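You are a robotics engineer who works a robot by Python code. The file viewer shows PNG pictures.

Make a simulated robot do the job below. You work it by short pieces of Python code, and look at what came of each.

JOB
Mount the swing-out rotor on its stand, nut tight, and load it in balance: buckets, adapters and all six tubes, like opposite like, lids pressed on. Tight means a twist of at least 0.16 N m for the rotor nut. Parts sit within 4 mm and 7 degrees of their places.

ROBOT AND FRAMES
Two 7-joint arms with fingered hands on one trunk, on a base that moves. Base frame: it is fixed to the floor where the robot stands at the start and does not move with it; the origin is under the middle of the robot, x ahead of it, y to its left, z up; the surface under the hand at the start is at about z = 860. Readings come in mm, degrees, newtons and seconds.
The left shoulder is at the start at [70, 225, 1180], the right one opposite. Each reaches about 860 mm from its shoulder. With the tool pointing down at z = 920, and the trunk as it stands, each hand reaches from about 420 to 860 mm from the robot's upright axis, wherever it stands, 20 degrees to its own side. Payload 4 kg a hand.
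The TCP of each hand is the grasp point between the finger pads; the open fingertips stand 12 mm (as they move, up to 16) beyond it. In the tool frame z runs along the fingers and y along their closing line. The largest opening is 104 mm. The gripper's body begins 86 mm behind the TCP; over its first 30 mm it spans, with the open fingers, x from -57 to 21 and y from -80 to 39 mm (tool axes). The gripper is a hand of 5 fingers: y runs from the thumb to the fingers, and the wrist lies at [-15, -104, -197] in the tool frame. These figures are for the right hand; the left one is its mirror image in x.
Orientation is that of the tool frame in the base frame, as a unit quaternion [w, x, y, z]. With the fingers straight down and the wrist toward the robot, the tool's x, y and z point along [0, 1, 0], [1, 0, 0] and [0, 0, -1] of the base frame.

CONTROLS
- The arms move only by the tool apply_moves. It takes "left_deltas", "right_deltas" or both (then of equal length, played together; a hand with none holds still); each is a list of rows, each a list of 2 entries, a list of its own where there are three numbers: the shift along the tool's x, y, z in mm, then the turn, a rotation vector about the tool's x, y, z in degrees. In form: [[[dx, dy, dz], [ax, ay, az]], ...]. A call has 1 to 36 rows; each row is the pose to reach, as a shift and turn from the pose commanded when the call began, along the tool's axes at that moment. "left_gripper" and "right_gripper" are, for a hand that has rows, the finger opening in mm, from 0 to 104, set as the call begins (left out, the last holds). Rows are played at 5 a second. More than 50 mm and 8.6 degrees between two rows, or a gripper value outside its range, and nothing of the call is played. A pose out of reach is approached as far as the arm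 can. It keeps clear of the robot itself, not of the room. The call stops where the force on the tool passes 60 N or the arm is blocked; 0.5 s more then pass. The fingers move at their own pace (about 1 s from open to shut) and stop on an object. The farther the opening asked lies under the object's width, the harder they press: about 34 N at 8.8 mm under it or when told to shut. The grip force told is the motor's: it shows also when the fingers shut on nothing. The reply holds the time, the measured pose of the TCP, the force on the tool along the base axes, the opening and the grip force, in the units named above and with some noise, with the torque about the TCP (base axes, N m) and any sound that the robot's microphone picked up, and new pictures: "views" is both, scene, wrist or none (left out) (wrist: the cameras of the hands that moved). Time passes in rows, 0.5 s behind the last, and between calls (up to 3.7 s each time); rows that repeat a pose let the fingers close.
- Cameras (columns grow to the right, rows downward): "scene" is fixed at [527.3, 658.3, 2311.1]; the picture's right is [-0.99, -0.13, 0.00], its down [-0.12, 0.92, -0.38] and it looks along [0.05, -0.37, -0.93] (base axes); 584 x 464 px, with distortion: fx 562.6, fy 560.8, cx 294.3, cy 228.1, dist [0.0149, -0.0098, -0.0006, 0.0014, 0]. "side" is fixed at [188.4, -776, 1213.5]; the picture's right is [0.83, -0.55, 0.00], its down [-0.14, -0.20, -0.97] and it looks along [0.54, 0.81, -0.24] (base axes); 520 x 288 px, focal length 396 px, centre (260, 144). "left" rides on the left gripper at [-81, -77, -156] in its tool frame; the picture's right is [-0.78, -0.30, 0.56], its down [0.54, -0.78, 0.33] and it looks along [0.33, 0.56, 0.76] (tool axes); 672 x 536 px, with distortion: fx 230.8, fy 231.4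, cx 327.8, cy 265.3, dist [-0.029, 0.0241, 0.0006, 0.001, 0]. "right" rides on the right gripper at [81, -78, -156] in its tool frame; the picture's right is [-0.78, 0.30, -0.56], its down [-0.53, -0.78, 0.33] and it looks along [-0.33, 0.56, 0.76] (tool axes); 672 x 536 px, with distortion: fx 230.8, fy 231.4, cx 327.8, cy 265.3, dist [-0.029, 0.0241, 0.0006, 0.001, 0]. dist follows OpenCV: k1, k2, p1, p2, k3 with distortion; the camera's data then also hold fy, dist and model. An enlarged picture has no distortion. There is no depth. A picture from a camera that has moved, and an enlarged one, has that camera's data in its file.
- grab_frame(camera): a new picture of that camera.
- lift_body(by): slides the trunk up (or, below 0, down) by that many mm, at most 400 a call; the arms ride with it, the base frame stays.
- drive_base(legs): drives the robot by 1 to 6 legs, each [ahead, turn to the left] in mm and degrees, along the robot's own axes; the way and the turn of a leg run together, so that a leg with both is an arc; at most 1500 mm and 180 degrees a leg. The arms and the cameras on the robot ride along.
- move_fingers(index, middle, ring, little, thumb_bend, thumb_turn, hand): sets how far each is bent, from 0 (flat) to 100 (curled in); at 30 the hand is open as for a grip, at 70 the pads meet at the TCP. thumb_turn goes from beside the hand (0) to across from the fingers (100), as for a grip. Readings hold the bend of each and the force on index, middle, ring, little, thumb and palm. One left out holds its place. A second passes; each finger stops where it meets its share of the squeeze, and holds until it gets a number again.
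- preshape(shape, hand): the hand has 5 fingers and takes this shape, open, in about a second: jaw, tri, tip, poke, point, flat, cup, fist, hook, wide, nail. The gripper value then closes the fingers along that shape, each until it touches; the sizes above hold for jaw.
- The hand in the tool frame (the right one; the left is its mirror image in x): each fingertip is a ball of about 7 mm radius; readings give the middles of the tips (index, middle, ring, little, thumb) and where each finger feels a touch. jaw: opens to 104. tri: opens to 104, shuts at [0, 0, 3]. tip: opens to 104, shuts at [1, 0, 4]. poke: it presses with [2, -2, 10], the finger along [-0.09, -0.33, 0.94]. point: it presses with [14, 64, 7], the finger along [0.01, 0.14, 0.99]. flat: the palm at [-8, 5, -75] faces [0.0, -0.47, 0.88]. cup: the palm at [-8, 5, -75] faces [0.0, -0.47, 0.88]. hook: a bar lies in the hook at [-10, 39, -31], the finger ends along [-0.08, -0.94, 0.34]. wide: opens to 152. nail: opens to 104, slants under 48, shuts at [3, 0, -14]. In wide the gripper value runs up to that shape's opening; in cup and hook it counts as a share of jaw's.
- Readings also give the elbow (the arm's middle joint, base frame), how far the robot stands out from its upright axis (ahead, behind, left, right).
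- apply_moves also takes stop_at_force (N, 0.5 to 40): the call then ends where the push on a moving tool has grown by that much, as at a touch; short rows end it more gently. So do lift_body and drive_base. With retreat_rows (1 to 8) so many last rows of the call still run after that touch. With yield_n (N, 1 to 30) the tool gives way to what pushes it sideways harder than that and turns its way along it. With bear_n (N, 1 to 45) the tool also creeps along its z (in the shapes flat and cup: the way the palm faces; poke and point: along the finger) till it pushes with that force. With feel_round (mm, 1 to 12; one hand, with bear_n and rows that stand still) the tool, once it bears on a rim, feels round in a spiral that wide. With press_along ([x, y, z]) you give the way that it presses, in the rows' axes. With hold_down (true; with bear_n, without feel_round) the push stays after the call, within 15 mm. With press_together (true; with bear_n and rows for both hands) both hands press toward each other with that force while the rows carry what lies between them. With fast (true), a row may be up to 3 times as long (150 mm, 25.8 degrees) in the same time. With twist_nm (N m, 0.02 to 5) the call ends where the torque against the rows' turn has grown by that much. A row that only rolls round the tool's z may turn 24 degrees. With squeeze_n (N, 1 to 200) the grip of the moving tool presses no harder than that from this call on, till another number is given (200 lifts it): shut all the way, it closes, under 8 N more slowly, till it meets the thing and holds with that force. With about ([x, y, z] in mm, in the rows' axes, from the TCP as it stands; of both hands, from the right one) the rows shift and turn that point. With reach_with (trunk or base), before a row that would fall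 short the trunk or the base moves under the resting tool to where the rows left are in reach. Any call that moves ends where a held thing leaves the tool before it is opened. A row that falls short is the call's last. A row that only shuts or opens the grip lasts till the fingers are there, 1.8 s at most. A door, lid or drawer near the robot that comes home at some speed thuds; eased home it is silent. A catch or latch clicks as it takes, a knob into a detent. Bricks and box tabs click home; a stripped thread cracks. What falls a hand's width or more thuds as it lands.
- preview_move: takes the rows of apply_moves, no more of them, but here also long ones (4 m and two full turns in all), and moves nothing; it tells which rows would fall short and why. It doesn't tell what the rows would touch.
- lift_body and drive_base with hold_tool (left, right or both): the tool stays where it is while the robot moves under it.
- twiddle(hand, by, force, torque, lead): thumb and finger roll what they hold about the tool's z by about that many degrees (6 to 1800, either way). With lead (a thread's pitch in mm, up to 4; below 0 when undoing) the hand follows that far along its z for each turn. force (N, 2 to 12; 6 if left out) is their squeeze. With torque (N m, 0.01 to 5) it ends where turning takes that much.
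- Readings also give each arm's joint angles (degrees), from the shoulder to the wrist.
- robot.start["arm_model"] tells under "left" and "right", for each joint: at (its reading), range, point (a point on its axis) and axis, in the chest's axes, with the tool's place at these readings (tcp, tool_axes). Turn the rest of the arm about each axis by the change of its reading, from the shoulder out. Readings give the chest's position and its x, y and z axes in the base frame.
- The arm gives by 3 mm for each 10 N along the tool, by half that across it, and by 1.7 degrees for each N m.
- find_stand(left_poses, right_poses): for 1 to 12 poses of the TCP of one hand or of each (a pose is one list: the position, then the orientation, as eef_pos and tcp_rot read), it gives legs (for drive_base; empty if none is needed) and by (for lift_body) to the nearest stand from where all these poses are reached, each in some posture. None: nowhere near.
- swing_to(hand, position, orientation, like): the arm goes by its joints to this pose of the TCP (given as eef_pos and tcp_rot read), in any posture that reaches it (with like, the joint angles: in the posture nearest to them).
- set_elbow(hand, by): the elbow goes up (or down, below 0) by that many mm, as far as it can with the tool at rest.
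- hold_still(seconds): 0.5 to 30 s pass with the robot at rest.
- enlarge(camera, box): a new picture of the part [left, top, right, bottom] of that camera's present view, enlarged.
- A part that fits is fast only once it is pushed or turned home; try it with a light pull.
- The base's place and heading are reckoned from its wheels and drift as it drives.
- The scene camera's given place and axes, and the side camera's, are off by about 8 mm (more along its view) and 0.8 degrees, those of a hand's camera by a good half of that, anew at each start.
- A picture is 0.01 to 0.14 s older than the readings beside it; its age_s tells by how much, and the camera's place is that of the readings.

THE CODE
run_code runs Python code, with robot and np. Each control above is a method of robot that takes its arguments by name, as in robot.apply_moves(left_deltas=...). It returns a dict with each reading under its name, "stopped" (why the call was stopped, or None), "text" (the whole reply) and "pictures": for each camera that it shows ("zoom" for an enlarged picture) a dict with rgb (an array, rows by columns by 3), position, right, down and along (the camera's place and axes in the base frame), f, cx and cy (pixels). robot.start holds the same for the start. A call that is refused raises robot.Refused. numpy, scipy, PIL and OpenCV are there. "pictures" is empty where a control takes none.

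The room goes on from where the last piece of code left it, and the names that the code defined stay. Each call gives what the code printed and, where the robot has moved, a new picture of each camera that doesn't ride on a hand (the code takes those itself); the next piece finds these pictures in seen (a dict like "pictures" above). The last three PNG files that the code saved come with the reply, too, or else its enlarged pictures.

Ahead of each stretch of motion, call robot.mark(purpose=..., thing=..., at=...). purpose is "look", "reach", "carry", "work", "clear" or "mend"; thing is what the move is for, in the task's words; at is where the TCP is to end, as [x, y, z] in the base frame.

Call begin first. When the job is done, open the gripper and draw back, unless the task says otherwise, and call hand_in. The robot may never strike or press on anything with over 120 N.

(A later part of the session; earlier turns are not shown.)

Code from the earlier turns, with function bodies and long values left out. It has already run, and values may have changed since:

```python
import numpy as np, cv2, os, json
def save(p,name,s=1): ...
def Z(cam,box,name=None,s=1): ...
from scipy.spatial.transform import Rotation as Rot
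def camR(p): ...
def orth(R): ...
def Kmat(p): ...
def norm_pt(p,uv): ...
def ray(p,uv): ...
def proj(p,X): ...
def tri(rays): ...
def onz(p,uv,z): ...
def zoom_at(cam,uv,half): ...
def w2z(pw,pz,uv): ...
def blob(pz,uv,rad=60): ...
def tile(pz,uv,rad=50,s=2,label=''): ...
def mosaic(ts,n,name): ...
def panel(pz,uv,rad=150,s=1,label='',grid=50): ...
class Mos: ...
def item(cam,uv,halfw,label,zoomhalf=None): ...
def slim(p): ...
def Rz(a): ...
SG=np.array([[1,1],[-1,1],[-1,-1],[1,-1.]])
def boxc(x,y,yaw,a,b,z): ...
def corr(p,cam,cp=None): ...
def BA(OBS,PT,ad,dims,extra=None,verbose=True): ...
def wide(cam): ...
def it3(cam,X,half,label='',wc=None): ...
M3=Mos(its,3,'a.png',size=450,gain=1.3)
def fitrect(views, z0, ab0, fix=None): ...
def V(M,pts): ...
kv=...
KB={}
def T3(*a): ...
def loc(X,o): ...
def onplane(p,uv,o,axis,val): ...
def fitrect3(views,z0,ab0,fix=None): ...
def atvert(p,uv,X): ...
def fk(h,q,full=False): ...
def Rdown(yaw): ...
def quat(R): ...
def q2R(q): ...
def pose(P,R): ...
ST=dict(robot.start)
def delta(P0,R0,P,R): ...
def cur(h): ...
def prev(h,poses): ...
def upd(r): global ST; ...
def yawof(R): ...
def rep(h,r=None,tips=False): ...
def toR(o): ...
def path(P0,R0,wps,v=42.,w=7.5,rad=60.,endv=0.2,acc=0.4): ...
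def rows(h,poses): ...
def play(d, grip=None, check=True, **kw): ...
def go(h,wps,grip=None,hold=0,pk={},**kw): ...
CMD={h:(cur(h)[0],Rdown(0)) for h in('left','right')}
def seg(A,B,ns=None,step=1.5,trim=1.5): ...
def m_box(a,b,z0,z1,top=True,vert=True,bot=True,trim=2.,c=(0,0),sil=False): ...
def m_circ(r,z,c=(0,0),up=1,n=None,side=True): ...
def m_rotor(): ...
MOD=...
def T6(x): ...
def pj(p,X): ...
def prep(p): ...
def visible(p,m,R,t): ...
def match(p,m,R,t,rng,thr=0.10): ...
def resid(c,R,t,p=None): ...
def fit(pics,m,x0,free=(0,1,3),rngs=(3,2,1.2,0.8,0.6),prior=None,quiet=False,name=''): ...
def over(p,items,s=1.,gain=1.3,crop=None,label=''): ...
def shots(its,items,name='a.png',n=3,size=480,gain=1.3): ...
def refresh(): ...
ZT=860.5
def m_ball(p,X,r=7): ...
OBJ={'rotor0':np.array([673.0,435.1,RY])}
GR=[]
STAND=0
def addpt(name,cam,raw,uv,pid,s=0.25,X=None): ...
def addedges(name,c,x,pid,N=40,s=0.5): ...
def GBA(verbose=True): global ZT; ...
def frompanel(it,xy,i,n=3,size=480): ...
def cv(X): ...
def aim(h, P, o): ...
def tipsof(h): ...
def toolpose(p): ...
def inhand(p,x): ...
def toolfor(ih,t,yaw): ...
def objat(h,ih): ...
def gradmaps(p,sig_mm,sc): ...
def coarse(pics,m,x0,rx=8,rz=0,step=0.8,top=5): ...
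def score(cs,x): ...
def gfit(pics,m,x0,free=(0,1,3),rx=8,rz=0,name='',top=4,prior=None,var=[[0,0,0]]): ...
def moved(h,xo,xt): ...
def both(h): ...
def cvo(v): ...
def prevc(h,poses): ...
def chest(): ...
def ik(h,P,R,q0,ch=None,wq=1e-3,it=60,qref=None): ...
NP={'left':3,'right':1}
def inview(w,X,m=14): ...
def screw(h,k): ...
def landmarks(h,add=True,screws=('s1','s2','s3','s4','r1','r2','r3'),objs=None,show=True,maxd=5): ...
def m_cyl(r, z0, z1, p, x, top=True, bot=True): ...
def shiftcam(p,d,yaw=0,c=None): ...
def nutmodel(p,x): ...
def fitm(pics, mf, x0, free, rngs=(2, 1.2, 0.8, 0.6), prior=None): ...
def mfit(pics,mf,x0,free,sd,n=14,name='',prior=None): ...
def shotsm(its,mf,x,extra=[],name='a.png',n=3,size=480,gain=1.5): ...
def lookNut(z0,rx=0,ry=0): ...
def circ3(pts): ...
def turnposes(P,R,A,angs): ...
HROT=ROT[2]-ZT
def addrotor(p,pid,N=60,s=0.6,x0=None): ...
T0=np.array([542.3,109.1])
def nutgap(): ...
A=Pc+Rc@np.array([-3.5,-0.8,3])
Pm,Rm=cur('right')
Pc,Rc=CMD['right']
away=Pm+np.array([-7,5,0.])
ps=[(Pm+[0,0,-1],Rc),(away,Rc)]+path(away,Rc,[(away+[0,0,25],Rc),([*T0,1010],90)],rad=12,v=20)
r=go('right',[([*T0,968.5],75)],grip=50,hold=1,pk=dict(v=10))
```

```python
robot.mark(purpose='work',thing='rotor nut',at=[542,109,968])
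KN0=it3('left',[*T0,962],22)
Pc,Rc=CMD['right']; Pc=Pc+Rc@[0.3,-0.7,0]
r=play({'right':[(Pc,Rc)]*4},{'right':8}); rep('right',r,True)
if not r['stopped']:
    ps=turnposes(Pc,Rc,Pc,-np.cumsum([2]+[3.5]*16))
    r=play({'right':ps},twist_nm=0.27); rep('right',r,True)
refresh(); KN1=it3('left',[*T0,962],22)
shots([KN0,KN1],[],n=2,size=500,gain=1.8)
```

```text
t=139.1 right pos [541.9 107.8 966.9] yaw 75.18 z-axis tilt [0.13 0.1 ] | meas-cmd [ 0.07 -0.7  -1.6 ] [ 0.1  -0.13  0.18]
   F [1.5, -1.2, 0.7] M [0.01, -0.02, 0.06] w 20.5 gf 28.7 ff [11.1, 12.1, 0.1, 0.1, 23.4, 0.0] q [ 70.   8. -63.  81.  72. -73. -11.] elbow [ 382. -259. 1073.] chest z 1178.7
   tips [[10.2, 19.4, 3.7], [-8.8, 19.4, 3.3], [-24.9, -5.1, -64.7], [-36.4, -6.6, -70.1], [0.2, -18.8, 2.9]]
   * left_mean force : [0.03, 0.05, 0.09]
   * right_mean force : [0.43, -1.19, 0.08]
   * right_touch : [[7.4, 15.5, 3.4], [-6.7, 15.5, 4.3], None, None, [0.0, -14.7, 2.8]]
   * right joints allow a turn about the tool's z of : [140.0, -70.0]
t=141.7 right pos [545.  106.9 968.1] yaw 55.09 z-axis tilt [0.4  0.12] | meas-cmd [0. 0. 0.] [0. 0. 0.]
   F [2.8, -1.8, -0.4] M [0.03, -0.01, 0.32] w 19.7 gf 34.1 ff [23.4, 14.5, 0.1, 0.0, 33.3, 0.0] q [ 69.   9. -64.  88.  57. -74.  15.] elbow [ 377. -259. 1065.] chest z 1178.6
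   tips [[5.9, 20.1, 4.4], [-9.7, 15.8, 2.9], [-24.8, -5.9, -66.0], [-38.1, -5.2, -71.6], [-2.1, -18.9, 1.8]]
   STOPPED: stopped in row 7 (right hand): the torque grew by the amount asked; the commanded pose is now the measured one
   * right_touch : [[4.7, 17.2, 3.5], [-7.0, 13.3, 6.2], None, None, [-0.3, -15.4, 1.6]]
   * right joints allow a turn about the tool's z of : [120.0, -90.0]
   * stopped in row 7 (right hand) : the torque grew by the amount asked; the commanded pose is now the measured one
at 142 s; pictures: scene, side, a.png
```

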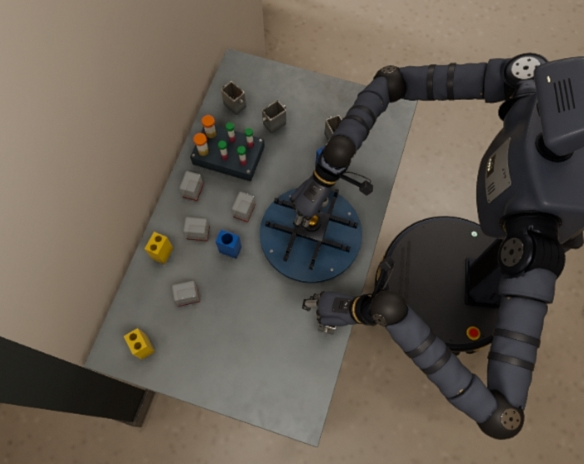

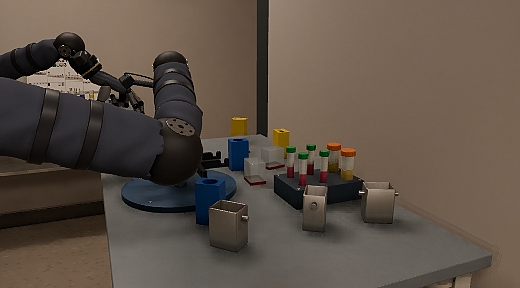

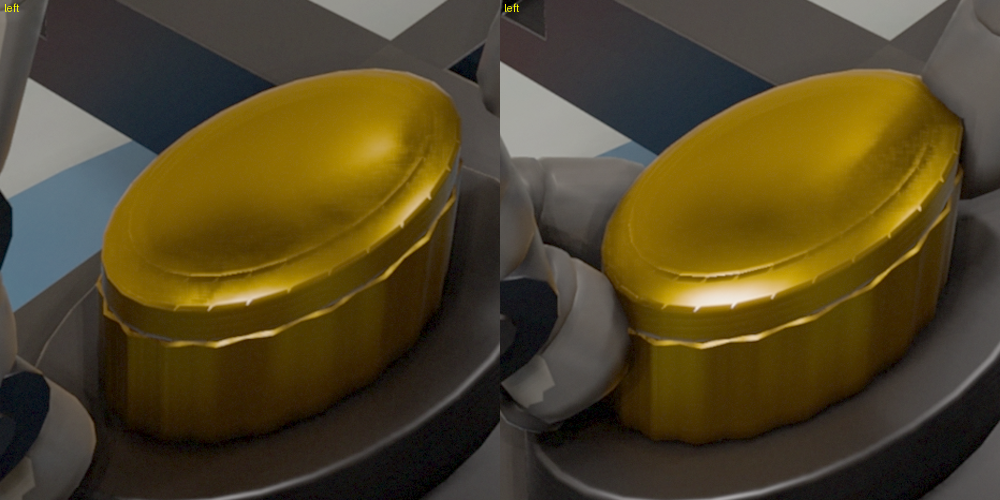

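```python
def m_rbox_sil(a,b,rc,z0,z1,p,x):
    R,t=T6(list(x)+[0]*(6-len(x))); v=R.T@(p['position']-t); out=[]
    C=SG*[a/2-rc,b/2-rc]
    if abs(v[0])<a/2 and abs(v[1])<b/2: return np.zeros((0,12))
    a0=np.arctan2(-v[1],-v[0]); cand=[]
    for c in C:
        d=c-v[:2]; L=np.linalg.norm(d); th=(np.arctan2(d[1],d[0])-a0+np.pi)%(2*np.pi)-np.pi; da=np.arcsin(min(1,rc/L))
        for s in(1,-1):
            u=np.array([np.cos(a0+th+s*da),np.sin(a0+th+s*da)]); cand.append((th+s*da,v[:2]+u*np.sqrt(max(L*L-rc*rc,0))))
    cand.sort(key=lambda t:t[0])
    return np.vstack([seg([*c,z0],[*c,z1]) for _,c in (cand[0],cand[-1])])
def m_rect(a,b,z,trim,inner=False,bottom=False,sil=False):
    C=SG*[a/2,b/2]; Nn=np.array([[0,1,0],[-1,0,0],[0,-1,0],[1,0,0]]); out=[]
    for i in range(4):
        ns=[[0,0,1],[0,0,1]] if inner else ([Nn[i],Nn[i]] if bottom else [[0,0,1],Nn[i]])
        out.append(seg([*C[i],z],[*C[(i+1)%4],z],ns,trim=trim))
    return np.vstack(out)
KD=dict(a=56.5,b=42.5,h=74.3,ai=52.6,bi=38.6,rc=3,pz=58.4,pr=4.4,pl=39.)
def m_pins(p,x,d):
    R,t=T6(list(x)+[0]*(6-len(x))); v=R.T@(p['position']-t); out=[]
    for s in(1,-1):
        if s*v[0]<-d['a']/2*0.2*np.hypot(v[1],v[2])/28: continue
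        a0=np.arctan2(v[2]-d['pz'],v[1])
        for k in(1,-1):
            y,z=d['pr']*np.cos(a0+k*np.pi/2),d['pz']+d['pr']*np.sin(a0+k*np.pi/2); out.append(seg([s*(d['a']/2+1),y,z],[s*d['pl'],y,z],trim=0.7,step=1))
        th=np.linspace(0,2*np.pi,18,endpoint=False); o=0*th
        out.append(np.c_[o+s*d['pl'],d['pr']*np.cos(th),d['pz']+d['pr']*np.sin(th),o,-np.sin(th),np.cos(th),o+s,o,o,o,np.cos(th),np.sin(th)])
    return np.vstack(out) if out else np.zeros((0,12))
def kmodel(p,x,d=None,parts='oisbp'):
    d=d or KD; m=[]
    if 'o' in parts: m.append(m_rect(d['a']-0.4,d['b']-0.4,d['h']-0.2,4))
    if 'i' in parts: m.append(m_rect(d['ai'],d['bi'],d['h']-0.2,3,inner=True))
    if 's' in parts: m.append(m_rbox_sil(d['a'],d['b'],d['rc'],3,d['h']-1,p,x))
    if 'b' in parts: m.append(m_rect(d['a']-1.5,d['b']-1.5,0.7,5,bottom=True))
    if 'p' in parts: m.append(m_pins(p,x,d))
    return np.vstack(m)
KV={k:[v[0] for v in kv[k]] for k in kv}
KX={k:np.array([KB[k][0],KB[k][1],860.5,KB[k][2],0,0]) for k in kv}
def dscore(d,parts):
    return sum(score([c for c in(match(p,m,*T6(KX[k]),0.6) for p in KV[k] for m in [kmodel(p,KX[k],d,parts)] if len(m)) if c is not None],KX[k]) for k in KV)
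for rnd in range(2):
    for k in KV: KX[k],_=fitm(KV[k],kmodel,KX[k],(0,1,3),rngs=(1,0.6))
    for key,parts,rg in(('a','os',1.5),('b','os',1.5),('ai','i',1.5),('bi','i',1.5),('h','oi',0.8),('rc','s',2),('pz','p',1),('pr','p',0.6),('pl','p',1.5)):
        vals=KD[key]+np.linspace(-rg,rg,9)/(1+rnd); sc=[dscore({**KD,key:v},parts) for v in vals]; KD[key]=float(vals[int(np.argmax(sc))])
print(KD); print({k:KX[k][[0,1,3]] for k in KX})
mosaic([over(p,[(kmodel(p,KX[k]),KX[k])],400/(2*rad),1.3,(uv,rad),lb).resize((400,400)) for k,(p,uv,rad,lb) in zip(['K1']*3+['K4']*3,M3.items)],3,'a.png')
```

```text
{'a': 57.4375, 'b': 43.0625, 'h': 74.2, 'ai': 53.1625, 'bi': 39.35, 'rc': 2.5, 'pz': 57.9, 'pr': 4.550000000000001, 'pl': 39.75}
{'K1': array([ 506.7, -197.3,  -58.9]), 'K4': array([467.5, 350.4,  82.6]), 'K2': array([ 689. , -222.9,   43.1]), 'K3': array([ 817.3, -271.4,  -36.8])}
at 142 s; pictures: a.png
```

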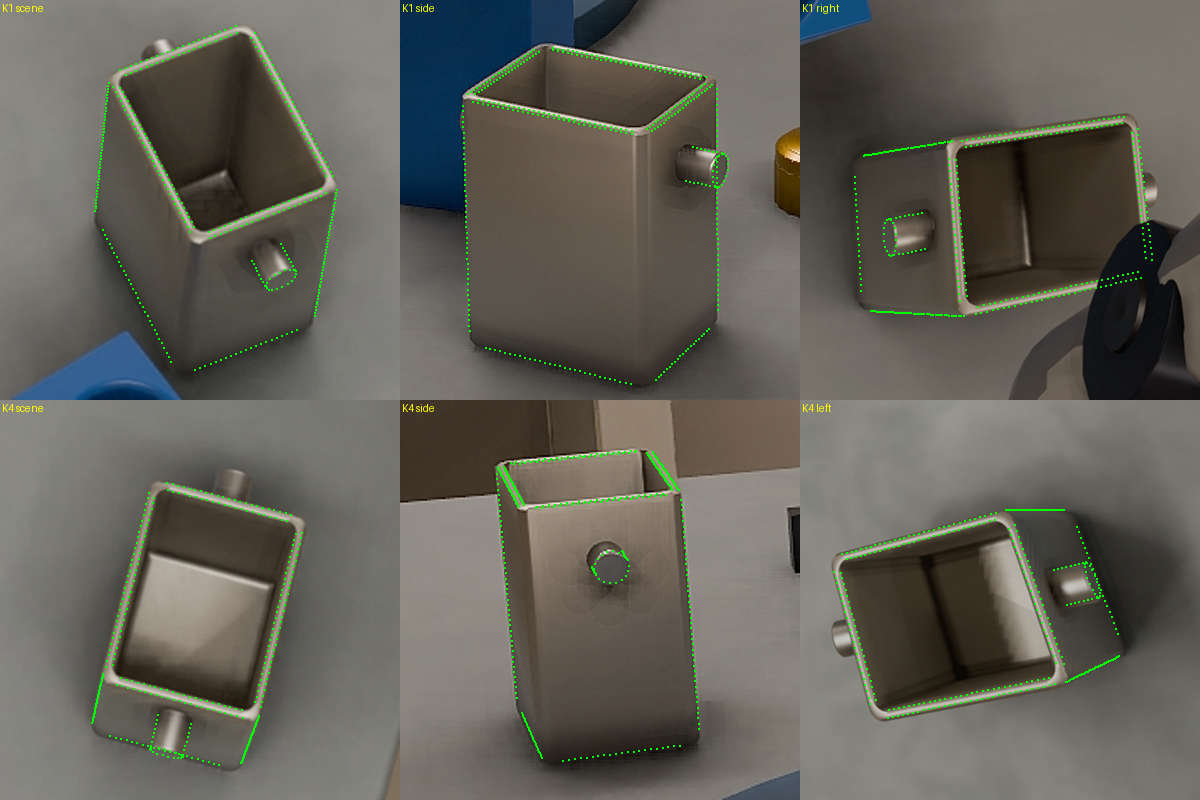

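```python
for k in KX: KB[k][:3]=KX[k][[0,1,3]]
def near(a,ref,per=180): return a+per*np.round((ref-a)/per)
K1=cvo(KB['K1']); yk=near(K1[2]+90,30); print(K1,yk)
Pc,Rc=CMD['right']
robot.mark(purpose='clear',thing='rotor nut',at=[542,109,1015])
G=np.array([*K1[:2],ZT+74.2-8.5])
ps=[(Pc,Rc)]*2+path(Pc,Rc,[(Pc+[0,0,55],Rc),([*K1[:2],1010],yk),(G,yk)],rad=45,endv=0.12)
robot.mark(purpose='reach',thing='bucket',at=[float(v) for v in G])
r=play({'right':ps},{'right':64}); rep('right',r); both('right')
refresh()
its=[it3(c,[*K1[:2],ZT+45],55,'K1') for c in('right','side','scene')]
x0=[*K1[:2],ZT,K1[2]]
xk=mfit([its[0][0]],kmodel,x0,(0,1,2,3),[1.5,1.5,1,1,0,0],n=6,name='K1 hand'); print('in hand',inhand(its[0][0],xk)[1])
xf=mfit([its[1][0],its[2][0]],kmodel,x0,(0,1,3),[1,1,1,1,0,0],n=3,name='K1 fixed')
shotsm(its,kmodel,xk,size=400)
```

```text
[ 506.4 -200.6  -59.1] 30.91895556151102
t=146.0 right pos [ 500.1 -196.9  925. ] yaw 30.77 z-axis tilt [-0.06 -0.1 ] | meas-cmd [-6.32  3.68 -1.59] [-0.1   0.06 -0.15]
   F [0.1, 0.7, 0.0] M [0.0, 0.0, -0.01] w 62.8 gf 0.1 ff [0.1, 0.0, 0.1, 0.0, 0.1, 0.0] q [ 48.  57. -50. 120.  59. -69.  23.] elbow [ 221. -493. 1057.] chest z 1175.9
   * right joints allow a turn about the tool's z of : [130.0, -200.0]
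   cam-cmd [-3.3  4.8 -0.6] read-cmd [-6.3  3.7 -1.6]
K1 hand [ 506.8  -198.4   863.41  -59.75    0.      0.  ] 173 [('right', 216, 389)]
K1 hand [ 503.3  -198.66  867.22  -59.28    0.      0.  ] 147 [('right', 184, 389)]
K1 hand [ 505.77 -198.57  864.37  -58.71    0.      0.  ] 143 [('right', 185, 389)]
in hand [-4.   2.  62.6]
K1 fixed [ 507.04 -199.44  860.89  -59.35    0.      0.  ] 302 [('side', 219, 388), ('scene', 185, 389)]
K1 fixed [ 507.04 -199.44  860.89  -59.35    0.      0.  ] 302 [('side', 219, 388), ('scene', 185, 389)]
K1 fixed [ 507.04 -199.44  860.89  -59.35    0.      0.  ] 302 [('side', 219, 388), ('scene', 185, 389)]
at 146 s; pictures: scene, side, a.png
```

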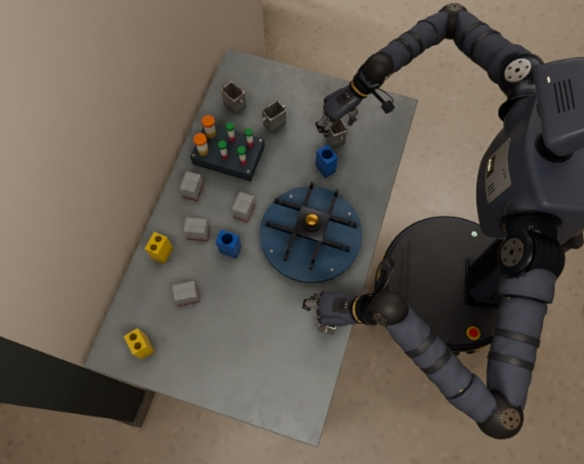

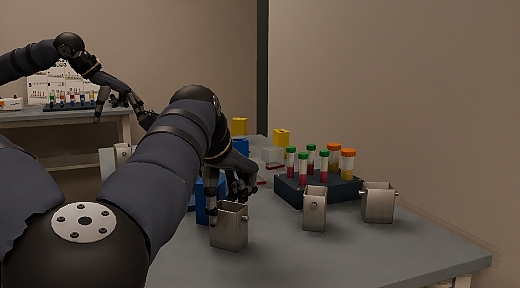

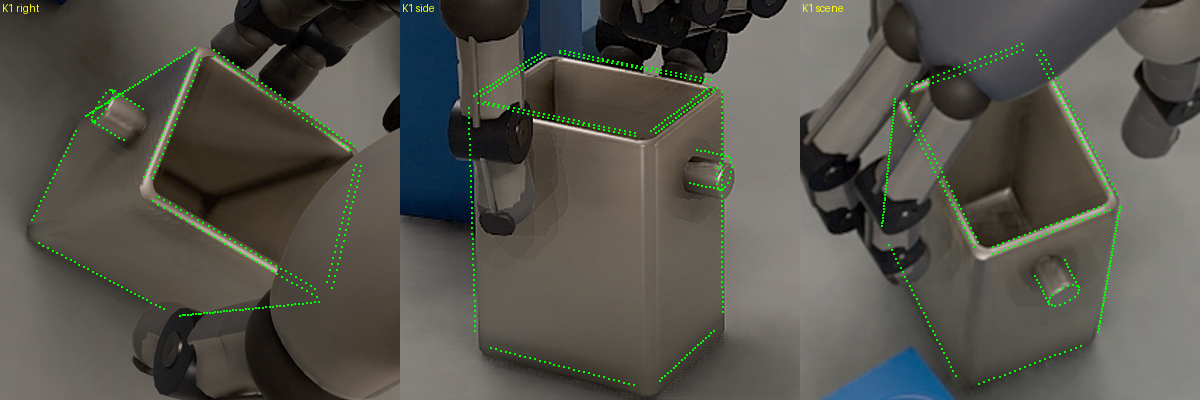

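```python
def truecmd(h,n=14):
    g=np.random.default_rng(2); tips=np.array(ST[h+'_fingertips']); D=[];Y=[]
    for k in range(n):
        d=g.uniform(-1,1,3)*(150 if k%2 else 3)
        r=robot.preview_move(**{h+'_deltas':[[[float(v) for v in d],[0,0,0]]]})
        Y.append(np.array(r[h+' fingertips at the last pose, as now bent (base frame)'],float)); D.append(tips+d)
    D=np.vstack(D);Y=np.vstack(Y); a,b=D.mean(0),Y.mean(0); u,s,vt=np.linalg.svd((Y-b).T@(D-a)); R=u@vt
    if np.linalg.det(R)<0: u[:,-1]*=-1; R=u@vt
    P=b-R@a; return P,R,np.abs(Y-(D@R.T+P)).max()
import time; t0=time.time()
for h in('right','left'):
    P,R,e=truecmd(h); print(h,P,'yaw %.2f'%yawof(R),np.degrees(R[:2,2]),e,'| mine',CMD[h][0],'%.2f'%yawof(CMD[h][1]),'| read',cur(h)[0]); both(h)
print(time.time()-t0)
```

```text
right [ 502.7 -199.4  927.1] yaw 30.42 [-0.2  0. ] 1.3302632741705054 | mine [ 506.4 -200.6  926.6] 30.92 | read [ 500.1 -196.9  925. ]
   cam-cmd [-3.3  4.8 -0.6] read-cmd [-6.3  3.7 -1.6]
left [ 466.7  350.4 1010.4] yaw -7.71 [-0.   0.2] 1.0823669502570397 | mine [ 467.5  348.3 1010. ] -7.85 | read [ 466.7  350.2 1010.1]
   cam-cmd [-2.3  1.9 -0.4] read-cmd [-0.8  1.9  0.1]
4.913066387176514
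at 146 s; pictures: scene, side
```

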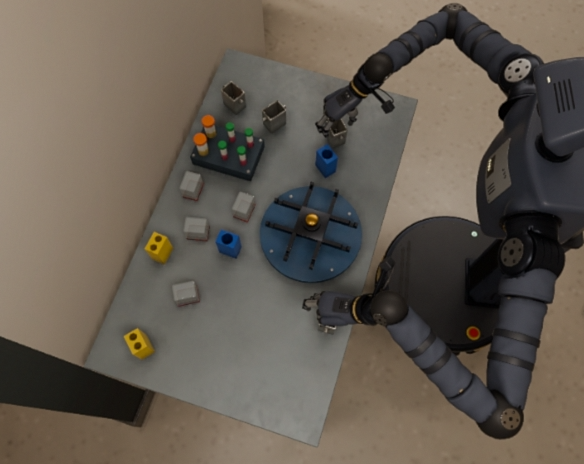

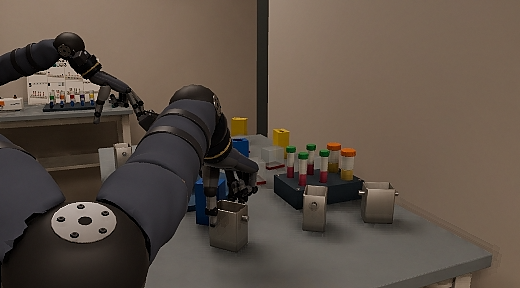

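```python
def truecmd(h,n=10):
    g=np.random.default_rng(2); tips=np.array(ST[h+'_fingertips']); D=[];Y=[]
    for k in range(n):
        d=g.uniform(-1,1,3)*(200 if k>1 else 2)
        if k>1 and k%2: d=-dl+g.uniform(-1,1,3)
        dl=d
        r=robot.preview_move(**{h+'_deltas':[[[float(v) for v in d],[0,0,0]]]})
        Y.append(np.array(r[h+' fingertips at the last pose, as now bent (base frame)'],float).mean(0)); D.append(tips.mean(0)+d)
    D=np.array(D);Y=np.array(Y); a,b=D.mean(0),Y.mean(0); u,s,vt=np.linalg.svd((Y-b).T@(D-a)); R=u@vt
    return b-R@a,R,np.abs(Y-(D@R.T+b-R@a)).max()
def sync(h,q=False):
    P,R,e=truecmd(h)
    if not q: print('   sync',h,P-CMD[h][0],np.degrees(Rot.from_matrix(R@CMD[h][1].T).as_rotvec()).round(2).tolist(),round(e,2))
    CMD[h]=(P,R)
sync('right'); sync('left')
def close(h,P,R,w,sq,lo,hi):
    r=play({h:[(np.array(P,float),toR(R))]*2},{h:w},squeeze_n=sq); rep(h,r,True)
    if r['stopped'] or not(lo<ST[h+'_gripper_width']<hi) or ST[h+'_gripper_force']<0.6*sq: raise RuntimeError('grip not as expected')
RM=lambda: np.array([*OBJ['rotorM'][:2],ZT+HROT,OBJ['rotorM'][2],0,0])
def slot(n):
    a={'F':0,'L':90,'N':180,'R':270}[n]+OBJ['rotorM'][2]; c=OBJ['rotorM'][:2]+100*np.array([np.cos(np.radians(a)),np.sin(np.radians(a))])
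    return np.array([*c,ZT+HROT+12-57.9,a+90])
for n in 'FLNR': print(n,slot(n))
G=np.array([507.0,-200.2,926.6])
close('right',G,30.7,20,18,35,46)
```

```text
sync right [-3.7  1.1  0.4] [0.0, 0.13, -0.39] 0.32
   sync left [-0.7  2.1  0.5] [0.09, -0.05, 0.16] 0.33
F [640.2  89.4 875.4  78.6]
L [561.8 207.1 875.4 168.6]
N [444.1 128.8 875.4 258.6]
R [522.4  11.1 875.4 348.6]
t=146.9 right pos [ 505.8 -199.3  925. ] yaw 30.77 z-axis tilt [ 0.1  -0.06] | meas-cmd [-1.2  0.9 -1.6] [-0.06 -0.1   0.07]
   F [-1.2, 0.2, 0.2] M [-0.01, 0.0, 0.03] w 40.1 gf 18.1 ff [3.1, 2.5, 0.0, 0.1, 6.1, 0.0] q [ 48.  57. -50. 119.  59. -69.  23.] elbow [ 222. -494. 1058.] chest z 1175.9
   tips [[8.8, 25.6, 4.3], [-9.0, 26.2, 3.9], [-25.7, -7.3, -55.4], [-36.2, -7.7, -63.3], [-0.6, -28.3, 2.4]]
   * right_touch : [[9.8, 21.5, 3.8], [-7.6, 20.0, 3.3], None, None, [0.0, -23.2, 2.5]]
   * right joints allow a turn about the tool's z of : [140.0, -190.0]
at 147 s; pictures: scene, side
```

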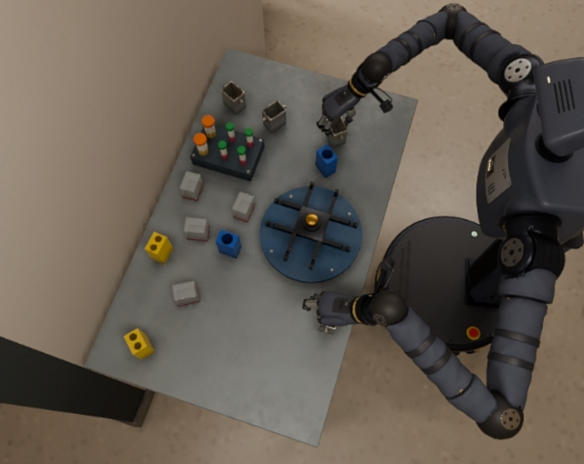

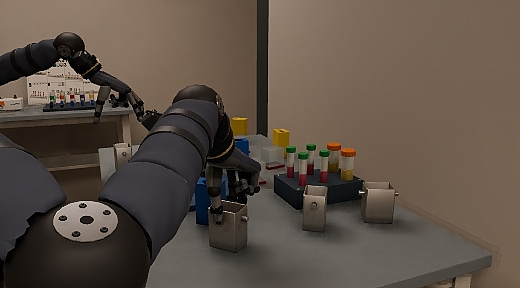

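```python
def locate(h,add=True,quiet=False):
    # where the hand camera really is, by the mounted rotor; returns the shift to apply to its pictures
    refresh(); p=it3(h,np.array([*OBJ['rotorM'][:2],935]),120)[0]; X=RM()
    x,cs=gfit([p],MOD['rotor'],X,free=(0,1,2,3),rx=4,rz=3,top=3,name='  rotor '+h)
    pid=(h,NP[h],STAND); NP[h]+=1
    if add:
        n=len(GR); addedges('rotorM',cs[0],x,pid,50,0.6)
        if len(GR)>n: GR[-1]['X']=GR[-1]['X']+[0,0,HROT]
    return lambda it:(shiftcam(it[0],X[:3]-x[:3],X[3]-x[3],x[:3]),)+tuple(it[1:])
def carry(h,lift,via,end,**kw):
    Pc,Rc=CMD[h]; pk=dict(v=40,rad=50,endv=0.1); pk.update(kw)
    ps=[(Pc+[0,0,1.5],Rc)]+path(Pc+[0,0,1.5],Rc,[([Pc[0],Pc[1],lift],Rc)]+via+[end],**pk); ps+=[ps[-1]]*2
    r=play({h:ps}); rep(h,r)
    if r['stopped']: sync(h); raise RuntimeError('stopped')
    return r
S=slot('R'); yt=near(S[3]+90,80)
robot.mark(purpose='carry',thing='bucket',at=[float(S[0]),float(S[1]),941.])
carry('right',1055,[([*S[:2],1050],yt)],([*S[:2],1014],yt),rad=40); both('right')
fixR=locate('right')
x0=[*S[:2],1014-65.5,S[3]]; C=np.array([*S[:2],x0[2]+35])
its=[fixR(it3('right',C,55,'K')),it3('side',C,55,'K'),it3('scene',C,55,'K')]
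xk=mfit([its[0][0]],kmodel,x0,range(6),[1.5,1.5,1,1,1,1],n=8,name='hand')
xk=mfit([i[0] for i in its],kmodel,xk,range(6),[1,1,1,1,1,1],n=5,name='all'); print(S)
shotsm(its,kmodel,xk,[(MOD['rotor'],RM())],size=480)
```

```text
t=150.2 right pos [ 522.8   11.2 1013.3] yaw 78.29 z-axis tilt [-0.09  0.24] | meas-cmd [ 0.39  0.14 -0.7 ] [ 0.24  0.09 -0.33]
   F [-0.2, 0.5, -1.1] M [0.01, 0.0, -0.03] w 36.6 gf 18.3 ff [9.0, 7.7, 0.0, 0.0, 16.7, 0.0] q [ 69.  22. -55.  94.  81. -81. -15.] elbow [ 368. -332. 1075.] chest z 1177.4
   * left_mean force : [0.05, 0.56, -0.04]
   * right_mean force : [-0.26, 0.24, -1.53]
   * right_touch : [[8.8, 20.8, 4.1], [-8.5, 21.1, 3.8], None, None, [0.4, -23.3, 2.8]]
   * right joints allow a turn about the tool's z of : [200.0, -140.0]
   cam-cmd [ 1.8  1.1 -0.9] read-cmd [ 0.4  0.1 -0.7]
  rotor right [542.88 110.1  921.86 -11.36   0.     0.  ] d [0.76 1.   0.59 0.01] score 324 alt [] [('right', 372, 779)]
hand [522.27   8.09 950.11 349.08  -0.13   1.75] 188 [('right', 222, 389)]
hand [523.06   8.29 948.31 348.41  -1.24  -0.13] 183 [('right', 215, 389)]
hand [522.68   8.08 949.71 348.44  -0.65  -0.37] 173 [('right', 198, 389)]
all [522.82   8.28 948.61 348.98  -0.86   1.3 ] 362 [('right', 259, 389), ('side', 41, 389), ('scene', 137, 411)]
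all [522.82   8.29 948.61 348.98  -0.86   1.3 ] 362 [('right', 259, 389), ('side', 41, 389), ('scene', 136, 411)]
all [522.54   8.28 949.31 348.91   0.2    1.13] 318 [('right', 227, 389), ('side', 40, 389), ('scene', 105, 412)]
[522.4  11.1 875.4 348.6]
at 150 s; pictures: scene, side, a.png
```

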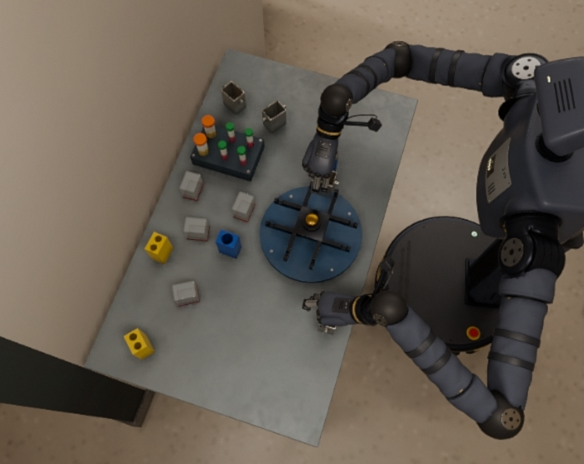

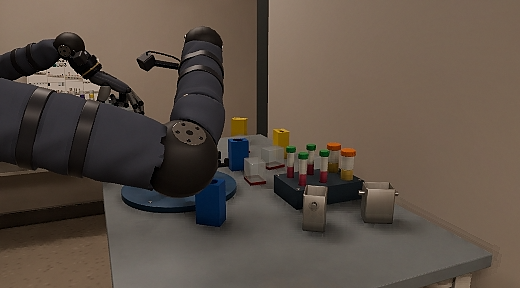

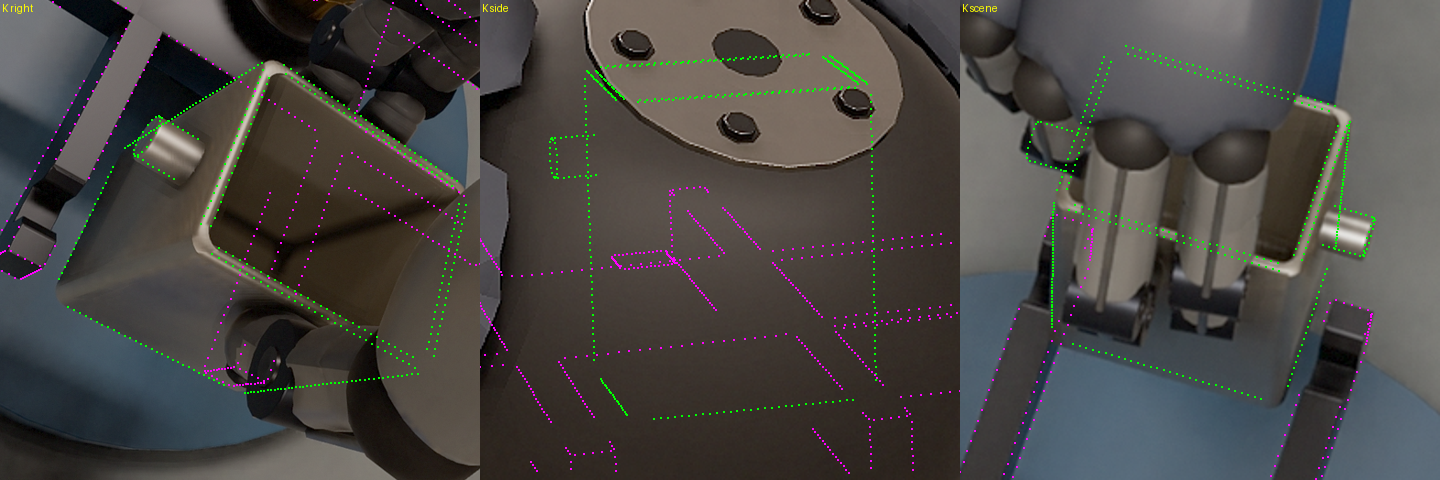

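```python
def lower(h,xo,xt,over=1.5,f=5,first=None,step=6.):
    # line the held thing up at its present height, then go down to xt and a little past
    xo=np.array(xo,float); z0=xo[2]; z1=xt[2]-over
    zs=[z0-0.5]+([z0-1.5] if first is None else [z0-first])
    n=int(np.ceil((zs[-1]-z1-3)/step)); zs+=list(np.linspace(zs[-1],z1+3,n+1)[1:])+[z1]
    ps=[moved(h,xo,[xt[0],xt[1],z,near(xt[3],xo[3])]) for z in zs]
    r=play({h:ps},stop_at_force=f); rep(h,r)
    if r['stopped']: sync(h)
    return r
xo=xk.copy(); xo[4:]*=0.75
r=lower('right',xo,S)
fixR=locate('right'); C=np.array([*S[:2],S[2]+45])
its=[fixR(it3('right',C,55,'K')),it3('scene',C,55,'K')]
xk=mfit([i[0] for i in its],kmodel,S,range(6),[1,1,1,1,1,1],n=6,name='all'); print(S)
shotsm(its,kmodel,xk,[(MOD['rotor'],RM())],size=480,n=2)
```

```text
t=154.0 right pos [521.9  12.1 940.5] yaw 78.41 z-axis tilt [0.96 0.36] | meas-cmd [ 0.99 -1.02  1.23] [-0.28  0.02  0.13]
   F [0.2, 0.2, 0.9] M [0.0, 0.01, 0.01] w 36.4 gf 18.2 ff [9.4, 7.8, 0.1, 0.0, 17.0, 0.0] q [ 62.  23. -59.  95.  76. -74. -19.] elbow [ 346. -340. 1042.] chest z 1177.8
   * right_touch : [[8.7, 21.0, 3.8], [-8.3, 20.7, 3.4], None, None, [0.2, -22.8, 2.8]]
   * right joints allow a turn about the tool's z of : [180.0, -150.0]
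  rotor right [542.47 109.86 921.37 -11.45   0.     0.  ] d [ 0.34  0.76  0.1  -0.08] score 313 alt [] [('right', 387, 781)]
all [522.87  11.11 874.83 348.69  -0.74   0.61] 287 [('right', 193, 389), ('scene', 178, 411)]
all [522.96  11.31 874.43 348.9    0.71   0.24] 277 [('right', 194, 389), ('scene', 170, 411)]
all [522.89  11.2  874.95 348.97   0.26   0.39] 274 [('right', 178, 389), ('scene', 171, 411)]
[522.4  11.1 875.4 348.6]
at 154 s; pictures: scene, side, a.png
```

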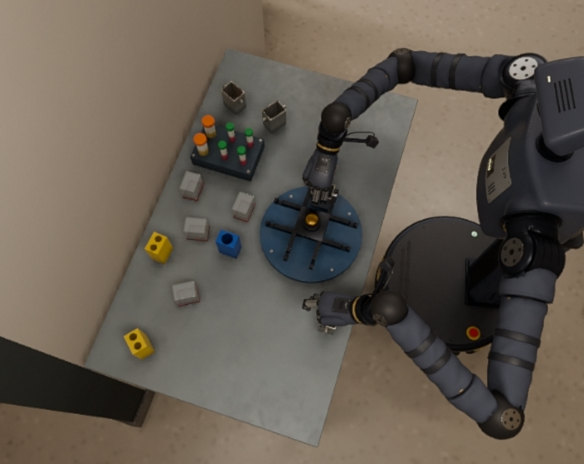

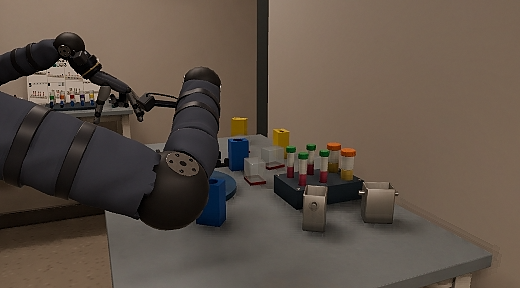

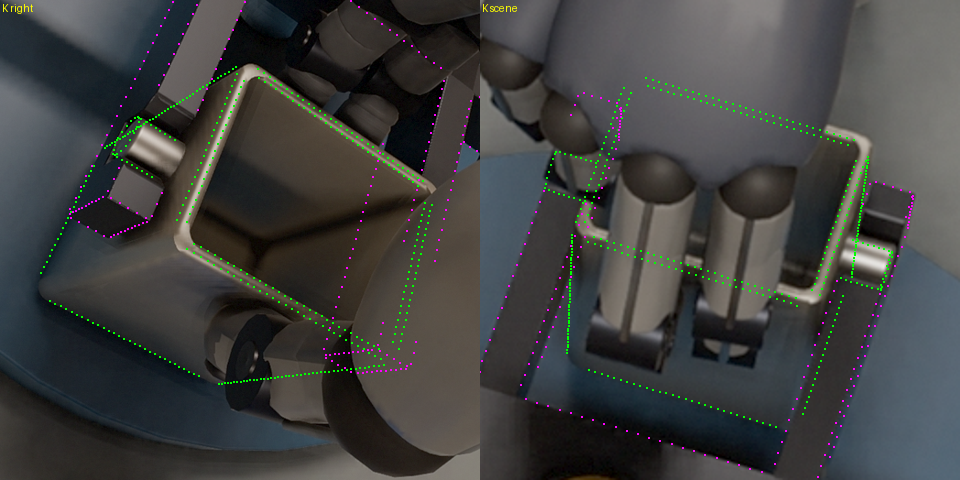

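```python
def leave_to(h,w,up,wps,hold0=2,hold1=1,**kw):
    Pc,Rc=CMD[h]; Pc=Pc+[0,0,1.]; pk=dict(rad=40,endv=0.1); pk.update(kw)
    ps=[(Pc,Rc)]*hold0+path(Pc,Rc,[([Pc[0],Pc[1],up],Rc)]+wps,**pk); ps+=[ps[-1]]*hold1
    r=play({h:ps},{h:w}); rep(h,r)
    if r['stopped']: sync(h); raise RuntimeError('stopped')
    return r
def fixedK(K,name):
    its=[it3(c,[*K[:2],ZT+45],55,name) for c in('side','scene')]
    return mfit([i[0] for i in its],kmodel,[*K[:2],ZT,K[2]],(0,1,3),[1,1,1,1,0,0],n=3,name=name)
x=fixedK(cvo(KB['K2']),'K2'); K2=x[[0,1,3]]; yk=near(K2[2]+90,-45); G=np.array([*K2[:2],ZT+66.2])
robot.mark(purpose='reach',thing='bucket',at=[float(v) for v in G])
leave_to('right',60,1010,[([*K2[:2],1010],yk),(G,yk)]); both('right')
refresh()
its=[it3(c,[*K2[:2],ZT+45],55,'K2') for c in('right',)]
xk=mfit([its[0][0]],kmodel,x,(0,1,2,3),[1.5,1.5,1,1,0,0],n=6,name='K2 hand'); print('in hand',inhand(its[0][0],xk)[1])
S=slot('R'); its+=[it3(c,[*S[:2],920],55,'R') for c in('scene','side')]
xr=mfit([i[0] for i in its[1:]],kmodel,S,range(6),[1,1,1,1,1,1],n=4,name='R')
mosaic([over(p,[(kmodel(p,xx),xx)],400/(2*rad),1.4,(uv,rad),lb).resize((400,400)) for (p,uv,rad,lb),xx in zip(its,(xk,xr,xr))],3,'a.png')
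```

```text
K2 [ 688.78 -225.74  860.89   43.48    0.      0.  ] 332 [('side', 195, 385), ('scene', 198, 389)]
K2 [ 688.78 -225.74  860.89   43.48    0.      0.  ] 332 [('side', 195, 385), ('scene', 198, 389)]
K2 [ 688.78 -225.75  860.89   43.49    0.      0.  ] 330 [('side', 197, 385), ('scene', 197, 389)]
t=160.3 right pos [ 688.7 -226.2  927.2] yaw -46.21 z-axis tilt [-0.15  0.06] | meas-cmd [-0.08 -0.46  0.11] [0.06 0.15 0.31]
   F [0.1, -0.3, 0.0] M [-0.03, 0.01, 0.02] w 60.6 gf 0.0 ff [0.0, 0.0, 0.1, 0.0, 0.0, 0.0] q [ 67.  24. -59.  71.  26. -97.  79.] elbow [ 360. -338. 1067.] chest z 1178.6
   * right joints allow a turn about the tool's z of : [50.0, -130.0]
   cam-cmd [ 2.7 -1.4 -1. ] read-cmd [-0.1 -0.5  0.1]
K2 hand [ 689.51 -226.72  859.91   44.33    0.      0.  ] 188 [('right', 215, 389)]
K2 hand [ 689.51 -226.72  859.91   44.33    0.      0.  ] 188 [('right', 215, 389)]
K2 hand [ 689.51 -226.72  859.91   44.33    0.      0.  ] 188 [('right', 215, 389)]
in hand [-1.  -1.6 66.2]
R [522.51  11.52 875.82 348.75   0.4    0.19] 223 [('scene', 252, 411), ('side', 10, 414)]
R [522.51  11.52 875.83 348.75   0.4    0.19] 223 [('scene', 253, 411), ('side', 10, 414)]
R [522.51  11.52 875.82 348.75   0.4    0.19] 223 [('scene', 253, 411), ('side', 10, 414)]
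at 160 s; pictures: scene, side, a.png
```

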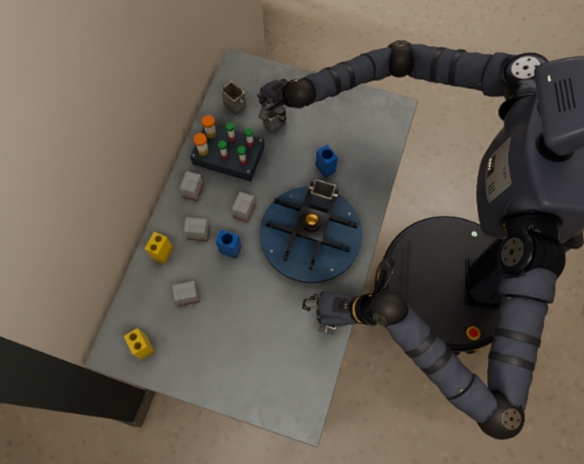

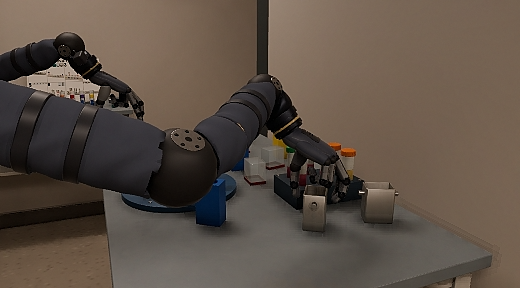

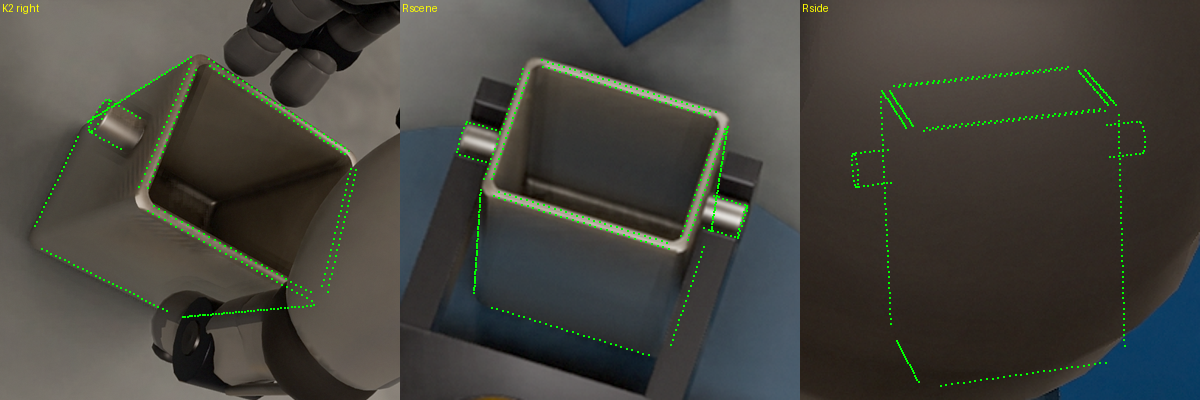

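```python
Pc,Rc=CMD['right']; close('right',Pc,Rc,20,18,35,46)
S=slot('F'); yt=near(S[3]+90,-10); E=np.array([*S[:2],1014])-Rdown(yt)@[-0.3,-1.8,0]
robot.mark(purpose='carry',thing='bucket',at=[float(S[0]),float(S[1]),941.])
carry('right',1045,[([*E[:2],1042],yt)],(E,yt),rad=35); both('right')
def lookK(h,x0,cams=('side','scene'),n=6,extra=[]):
    fx=locate(h); C=np.array([x0[0],x0[1],x0[2]+38])
    its=[fx(it3(h,C,55,'K'))]+[it3(c,C,55,'K') for c in cams]
    xk=mfit([its[0][0]],kmodel,x0,range(6),[1.5,1.5,1,1,1,1],n=n,name='hand')
    xk=mfit([i[0] for i in its],kmodel,xk,range(6),[1,1,1,1,1,1],n=n,name='all')
    shotsm(its,kmodel,xk,[(MOD['rotor'],RM())],size=420); return xk
xk=lookK('right',[*S[:2],1014-66,S[3]]); print(S)
```

```text
t=161.8 right pos [ 688.5 -226.1  927. ] yaw -46.21 z-axis tilt [0. 0.] | meas-cmd [-0.28 -0.36 -0.09] [0.   0.   0.31]
   F [-0.2, -0.3, -0.1] M [0.01, 0.03, -0.04] w 36.0 gf 17.7 ff [8.7, 8.9, 0.0, 0.0, 17.5, 0.1] q [ 67.  24. -59.  72.  26. -97.  79.] elbow [ 360. -338. 1067.] chest z 1178.6
   tips [[8.8, 25.5, 4.6], [-9.9, 24.3, 3.9], [-25.1, -7.1, -62.5], [-36.1, -7.5, -67.2], [-0.5, -27.6, 3.1]]
   * left_mean force : [0.27, -0.04, -0.11]
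   * right_mean force : [0.27, -0.17, -0.22]
   * right_touch : [[9.1, 21.1, 3.7], [-8.3, 20.7, 3.5], None, None, [-0.5, -23.1, 3.2]]
   * right joints allow a turn about the tool's z of : [50.0, -130.0]
t=165.5 right pos [ 642.    89.3 1014.3] yaw -11.45 z-axis tilt [-0.07  0.09] | meas-cmd [ 0.01 -0.02  0.3 ] [ 0.09  0.07 -0.07]
   F [-0.5, 0.1, -1.5] M [0.0, 0.03, 0.03] w 34.9 gf 17.9 ff [8.5, 8.2, 0.0, 0.0, 16.7, 0.0] q [ 89.  -4. -82.  63.  49. -89.  76.] elbow [ 394. -181. 1175.] chest z 1177.1
   * left_mean force : [0.35, 0.19, -0.15]
   * right_mean force : [0.28, 0.28, -1.35]
   * right_touch : [[8.7, 20.5, 3.7], [-8.3, 20.6, 3.9], None, None, [-0.2, -22.9, 3.1]]
   * right joints allow a turn about the tool's z of : [30.0, -110.0]
   cam-cmd [ 0.7 -0.4  0.2] read-cmd [ 0.  -0.   0.3]
  rotor right [541.65 108.18 920.93 -11.19   0.     0.  ] d [-0.47 -0.92 -0.34  0.19] score 288 alt [] [('right', 341, 575)]
hand [640.42  89.9  947.99  79.06   0.85   0.39] 217 [('right', 260, 389)]
hand [640.42  89.9  947.99  79.06   0.85   0.39] 217 [('right', 260, 389)]
hand [641.27  88.88 943.58  79.19   1.38   0.67] 187 [('right', 218, 389)]
all [640.39  90.05 948.31  79.09   0.8    0.33] 584 [('right', 260, 389), ('side', 251, 389), ('scene', 215, 389)]
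all [640.39  90.05 948.31  79.09   0.8    0.33] 584 [('right', 260, 389), ('side', 251, 389), ('scene', 215, 389)]
all [640.39  90.04 948.31  79.09   0.8    0.33] 584 [('right', 260, 389), ('side', 251, 389), ('scene', 215, 389)]
[640.2  89.4 875.4  78.6]
at 165 s; pictures: scene, side, a.png
```

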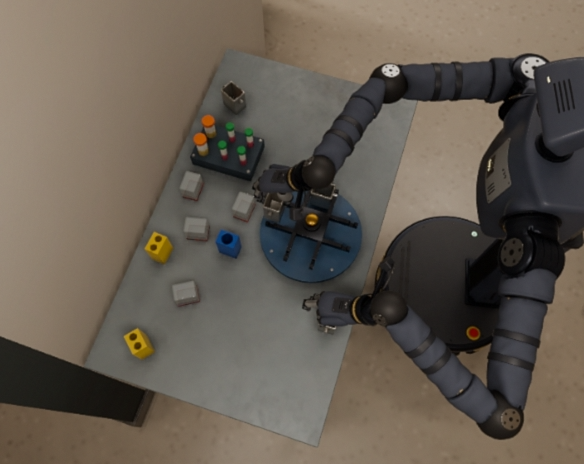

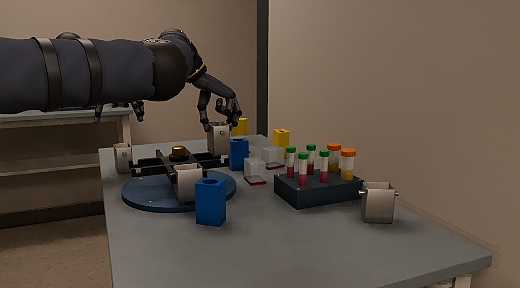

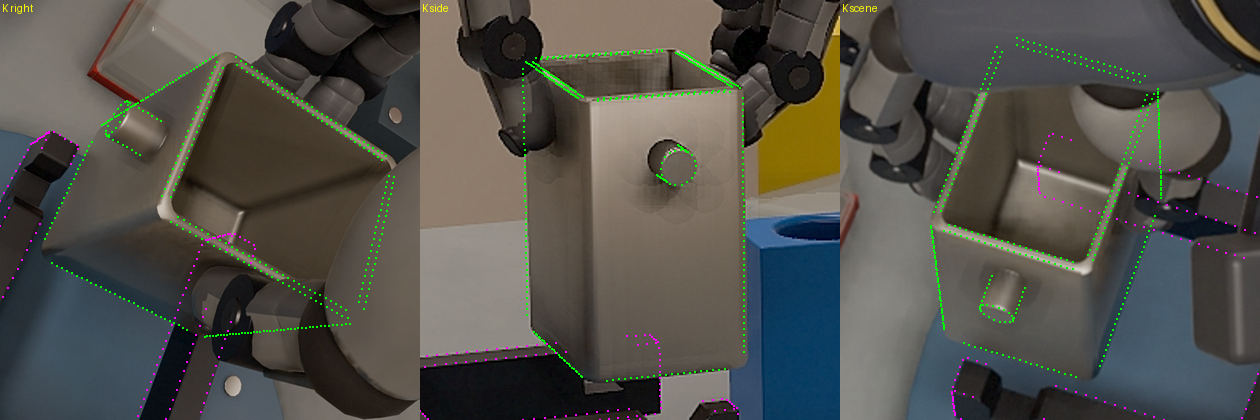

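```python
r=lower('right',xk,S)
xk=lookK('right',S,n=3); print(S)
```

```text
t=167.2 right pos [ 640.6   90.6 1006. ] yaw -11.85 z-axis tilt [ 0.26 -0.68] | meas-cmd [0. 0. 0.] [0. 0. 0.]
   F [0.8, 1.1, 0.7] M [0.01, 0.07, 0.03] w 36.0 gf 17.7 ff [8.5, 9.1, 0.1, 0.1, 17.0, 0.1] q [ 91.  -4. -86.  63.  52. -87.  79.] elbow [ 397. -181. 1181.] chest z 1177.3
   STOPPED: stopped in row 6 (right hand): the force on the tool changed by as much as was asked; the commanded pose now lies on the row's line, as far along as the tool got
   * right_touch : [[9.4, 21.7, 3.7], [-8.3, 20.8, 4.1], None, None, [0.7, -22.7, 3.4]]
   * right joints allow a turn about the tool's z of : [30.0, -110.0]
   * stopped in row 6 (right hand) : the force on the tool changed by as much as was asked; the commanded pose now lies on the row's line, as far along as the tool got
   sync right [ 0.2 -0.9 -1.6] [-0.13, -0.08, 0.04] 0.2
  rotor right [541.71 109.88 920.53 -12.17   0.     0.  ] d [-0.42  0.78 -0.74 -0.8 ] score 280 alt [] [('right', 341, 588)]
hand [639.58  92.57 874.    78.73   2.1    0.52] 89 [('right', 112, 389)]
hand [641.45  85.72 868.08  78.56  -1.35   0.35] 86 [('right', 109, 389)]
hand [640.86  85.68 867.11  77.49  -1.3    0.13] 84 [('right', 128, 388)]
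all [640.09  92.29 872.48  77.71   1.96  -0.79] 217 [('right', 130, 389), ('side', 64, 389), ('scene', 118, 389)]
all [640.3   92.24 872.74  78.41   1.86  -1.23] 216 [('right', 122, 389), ('side', 79, 389), ('scene', 98, 389)]
all [640.15  92.68 875.14  78.65   1.72  -0.92] 189 [('right', 113, 389), ('side', 59, 389), ('scene', 92, 389)]
[640.2  89.4 875.4  78.6]
at 167 s; pictures: scene, side, a.png
```

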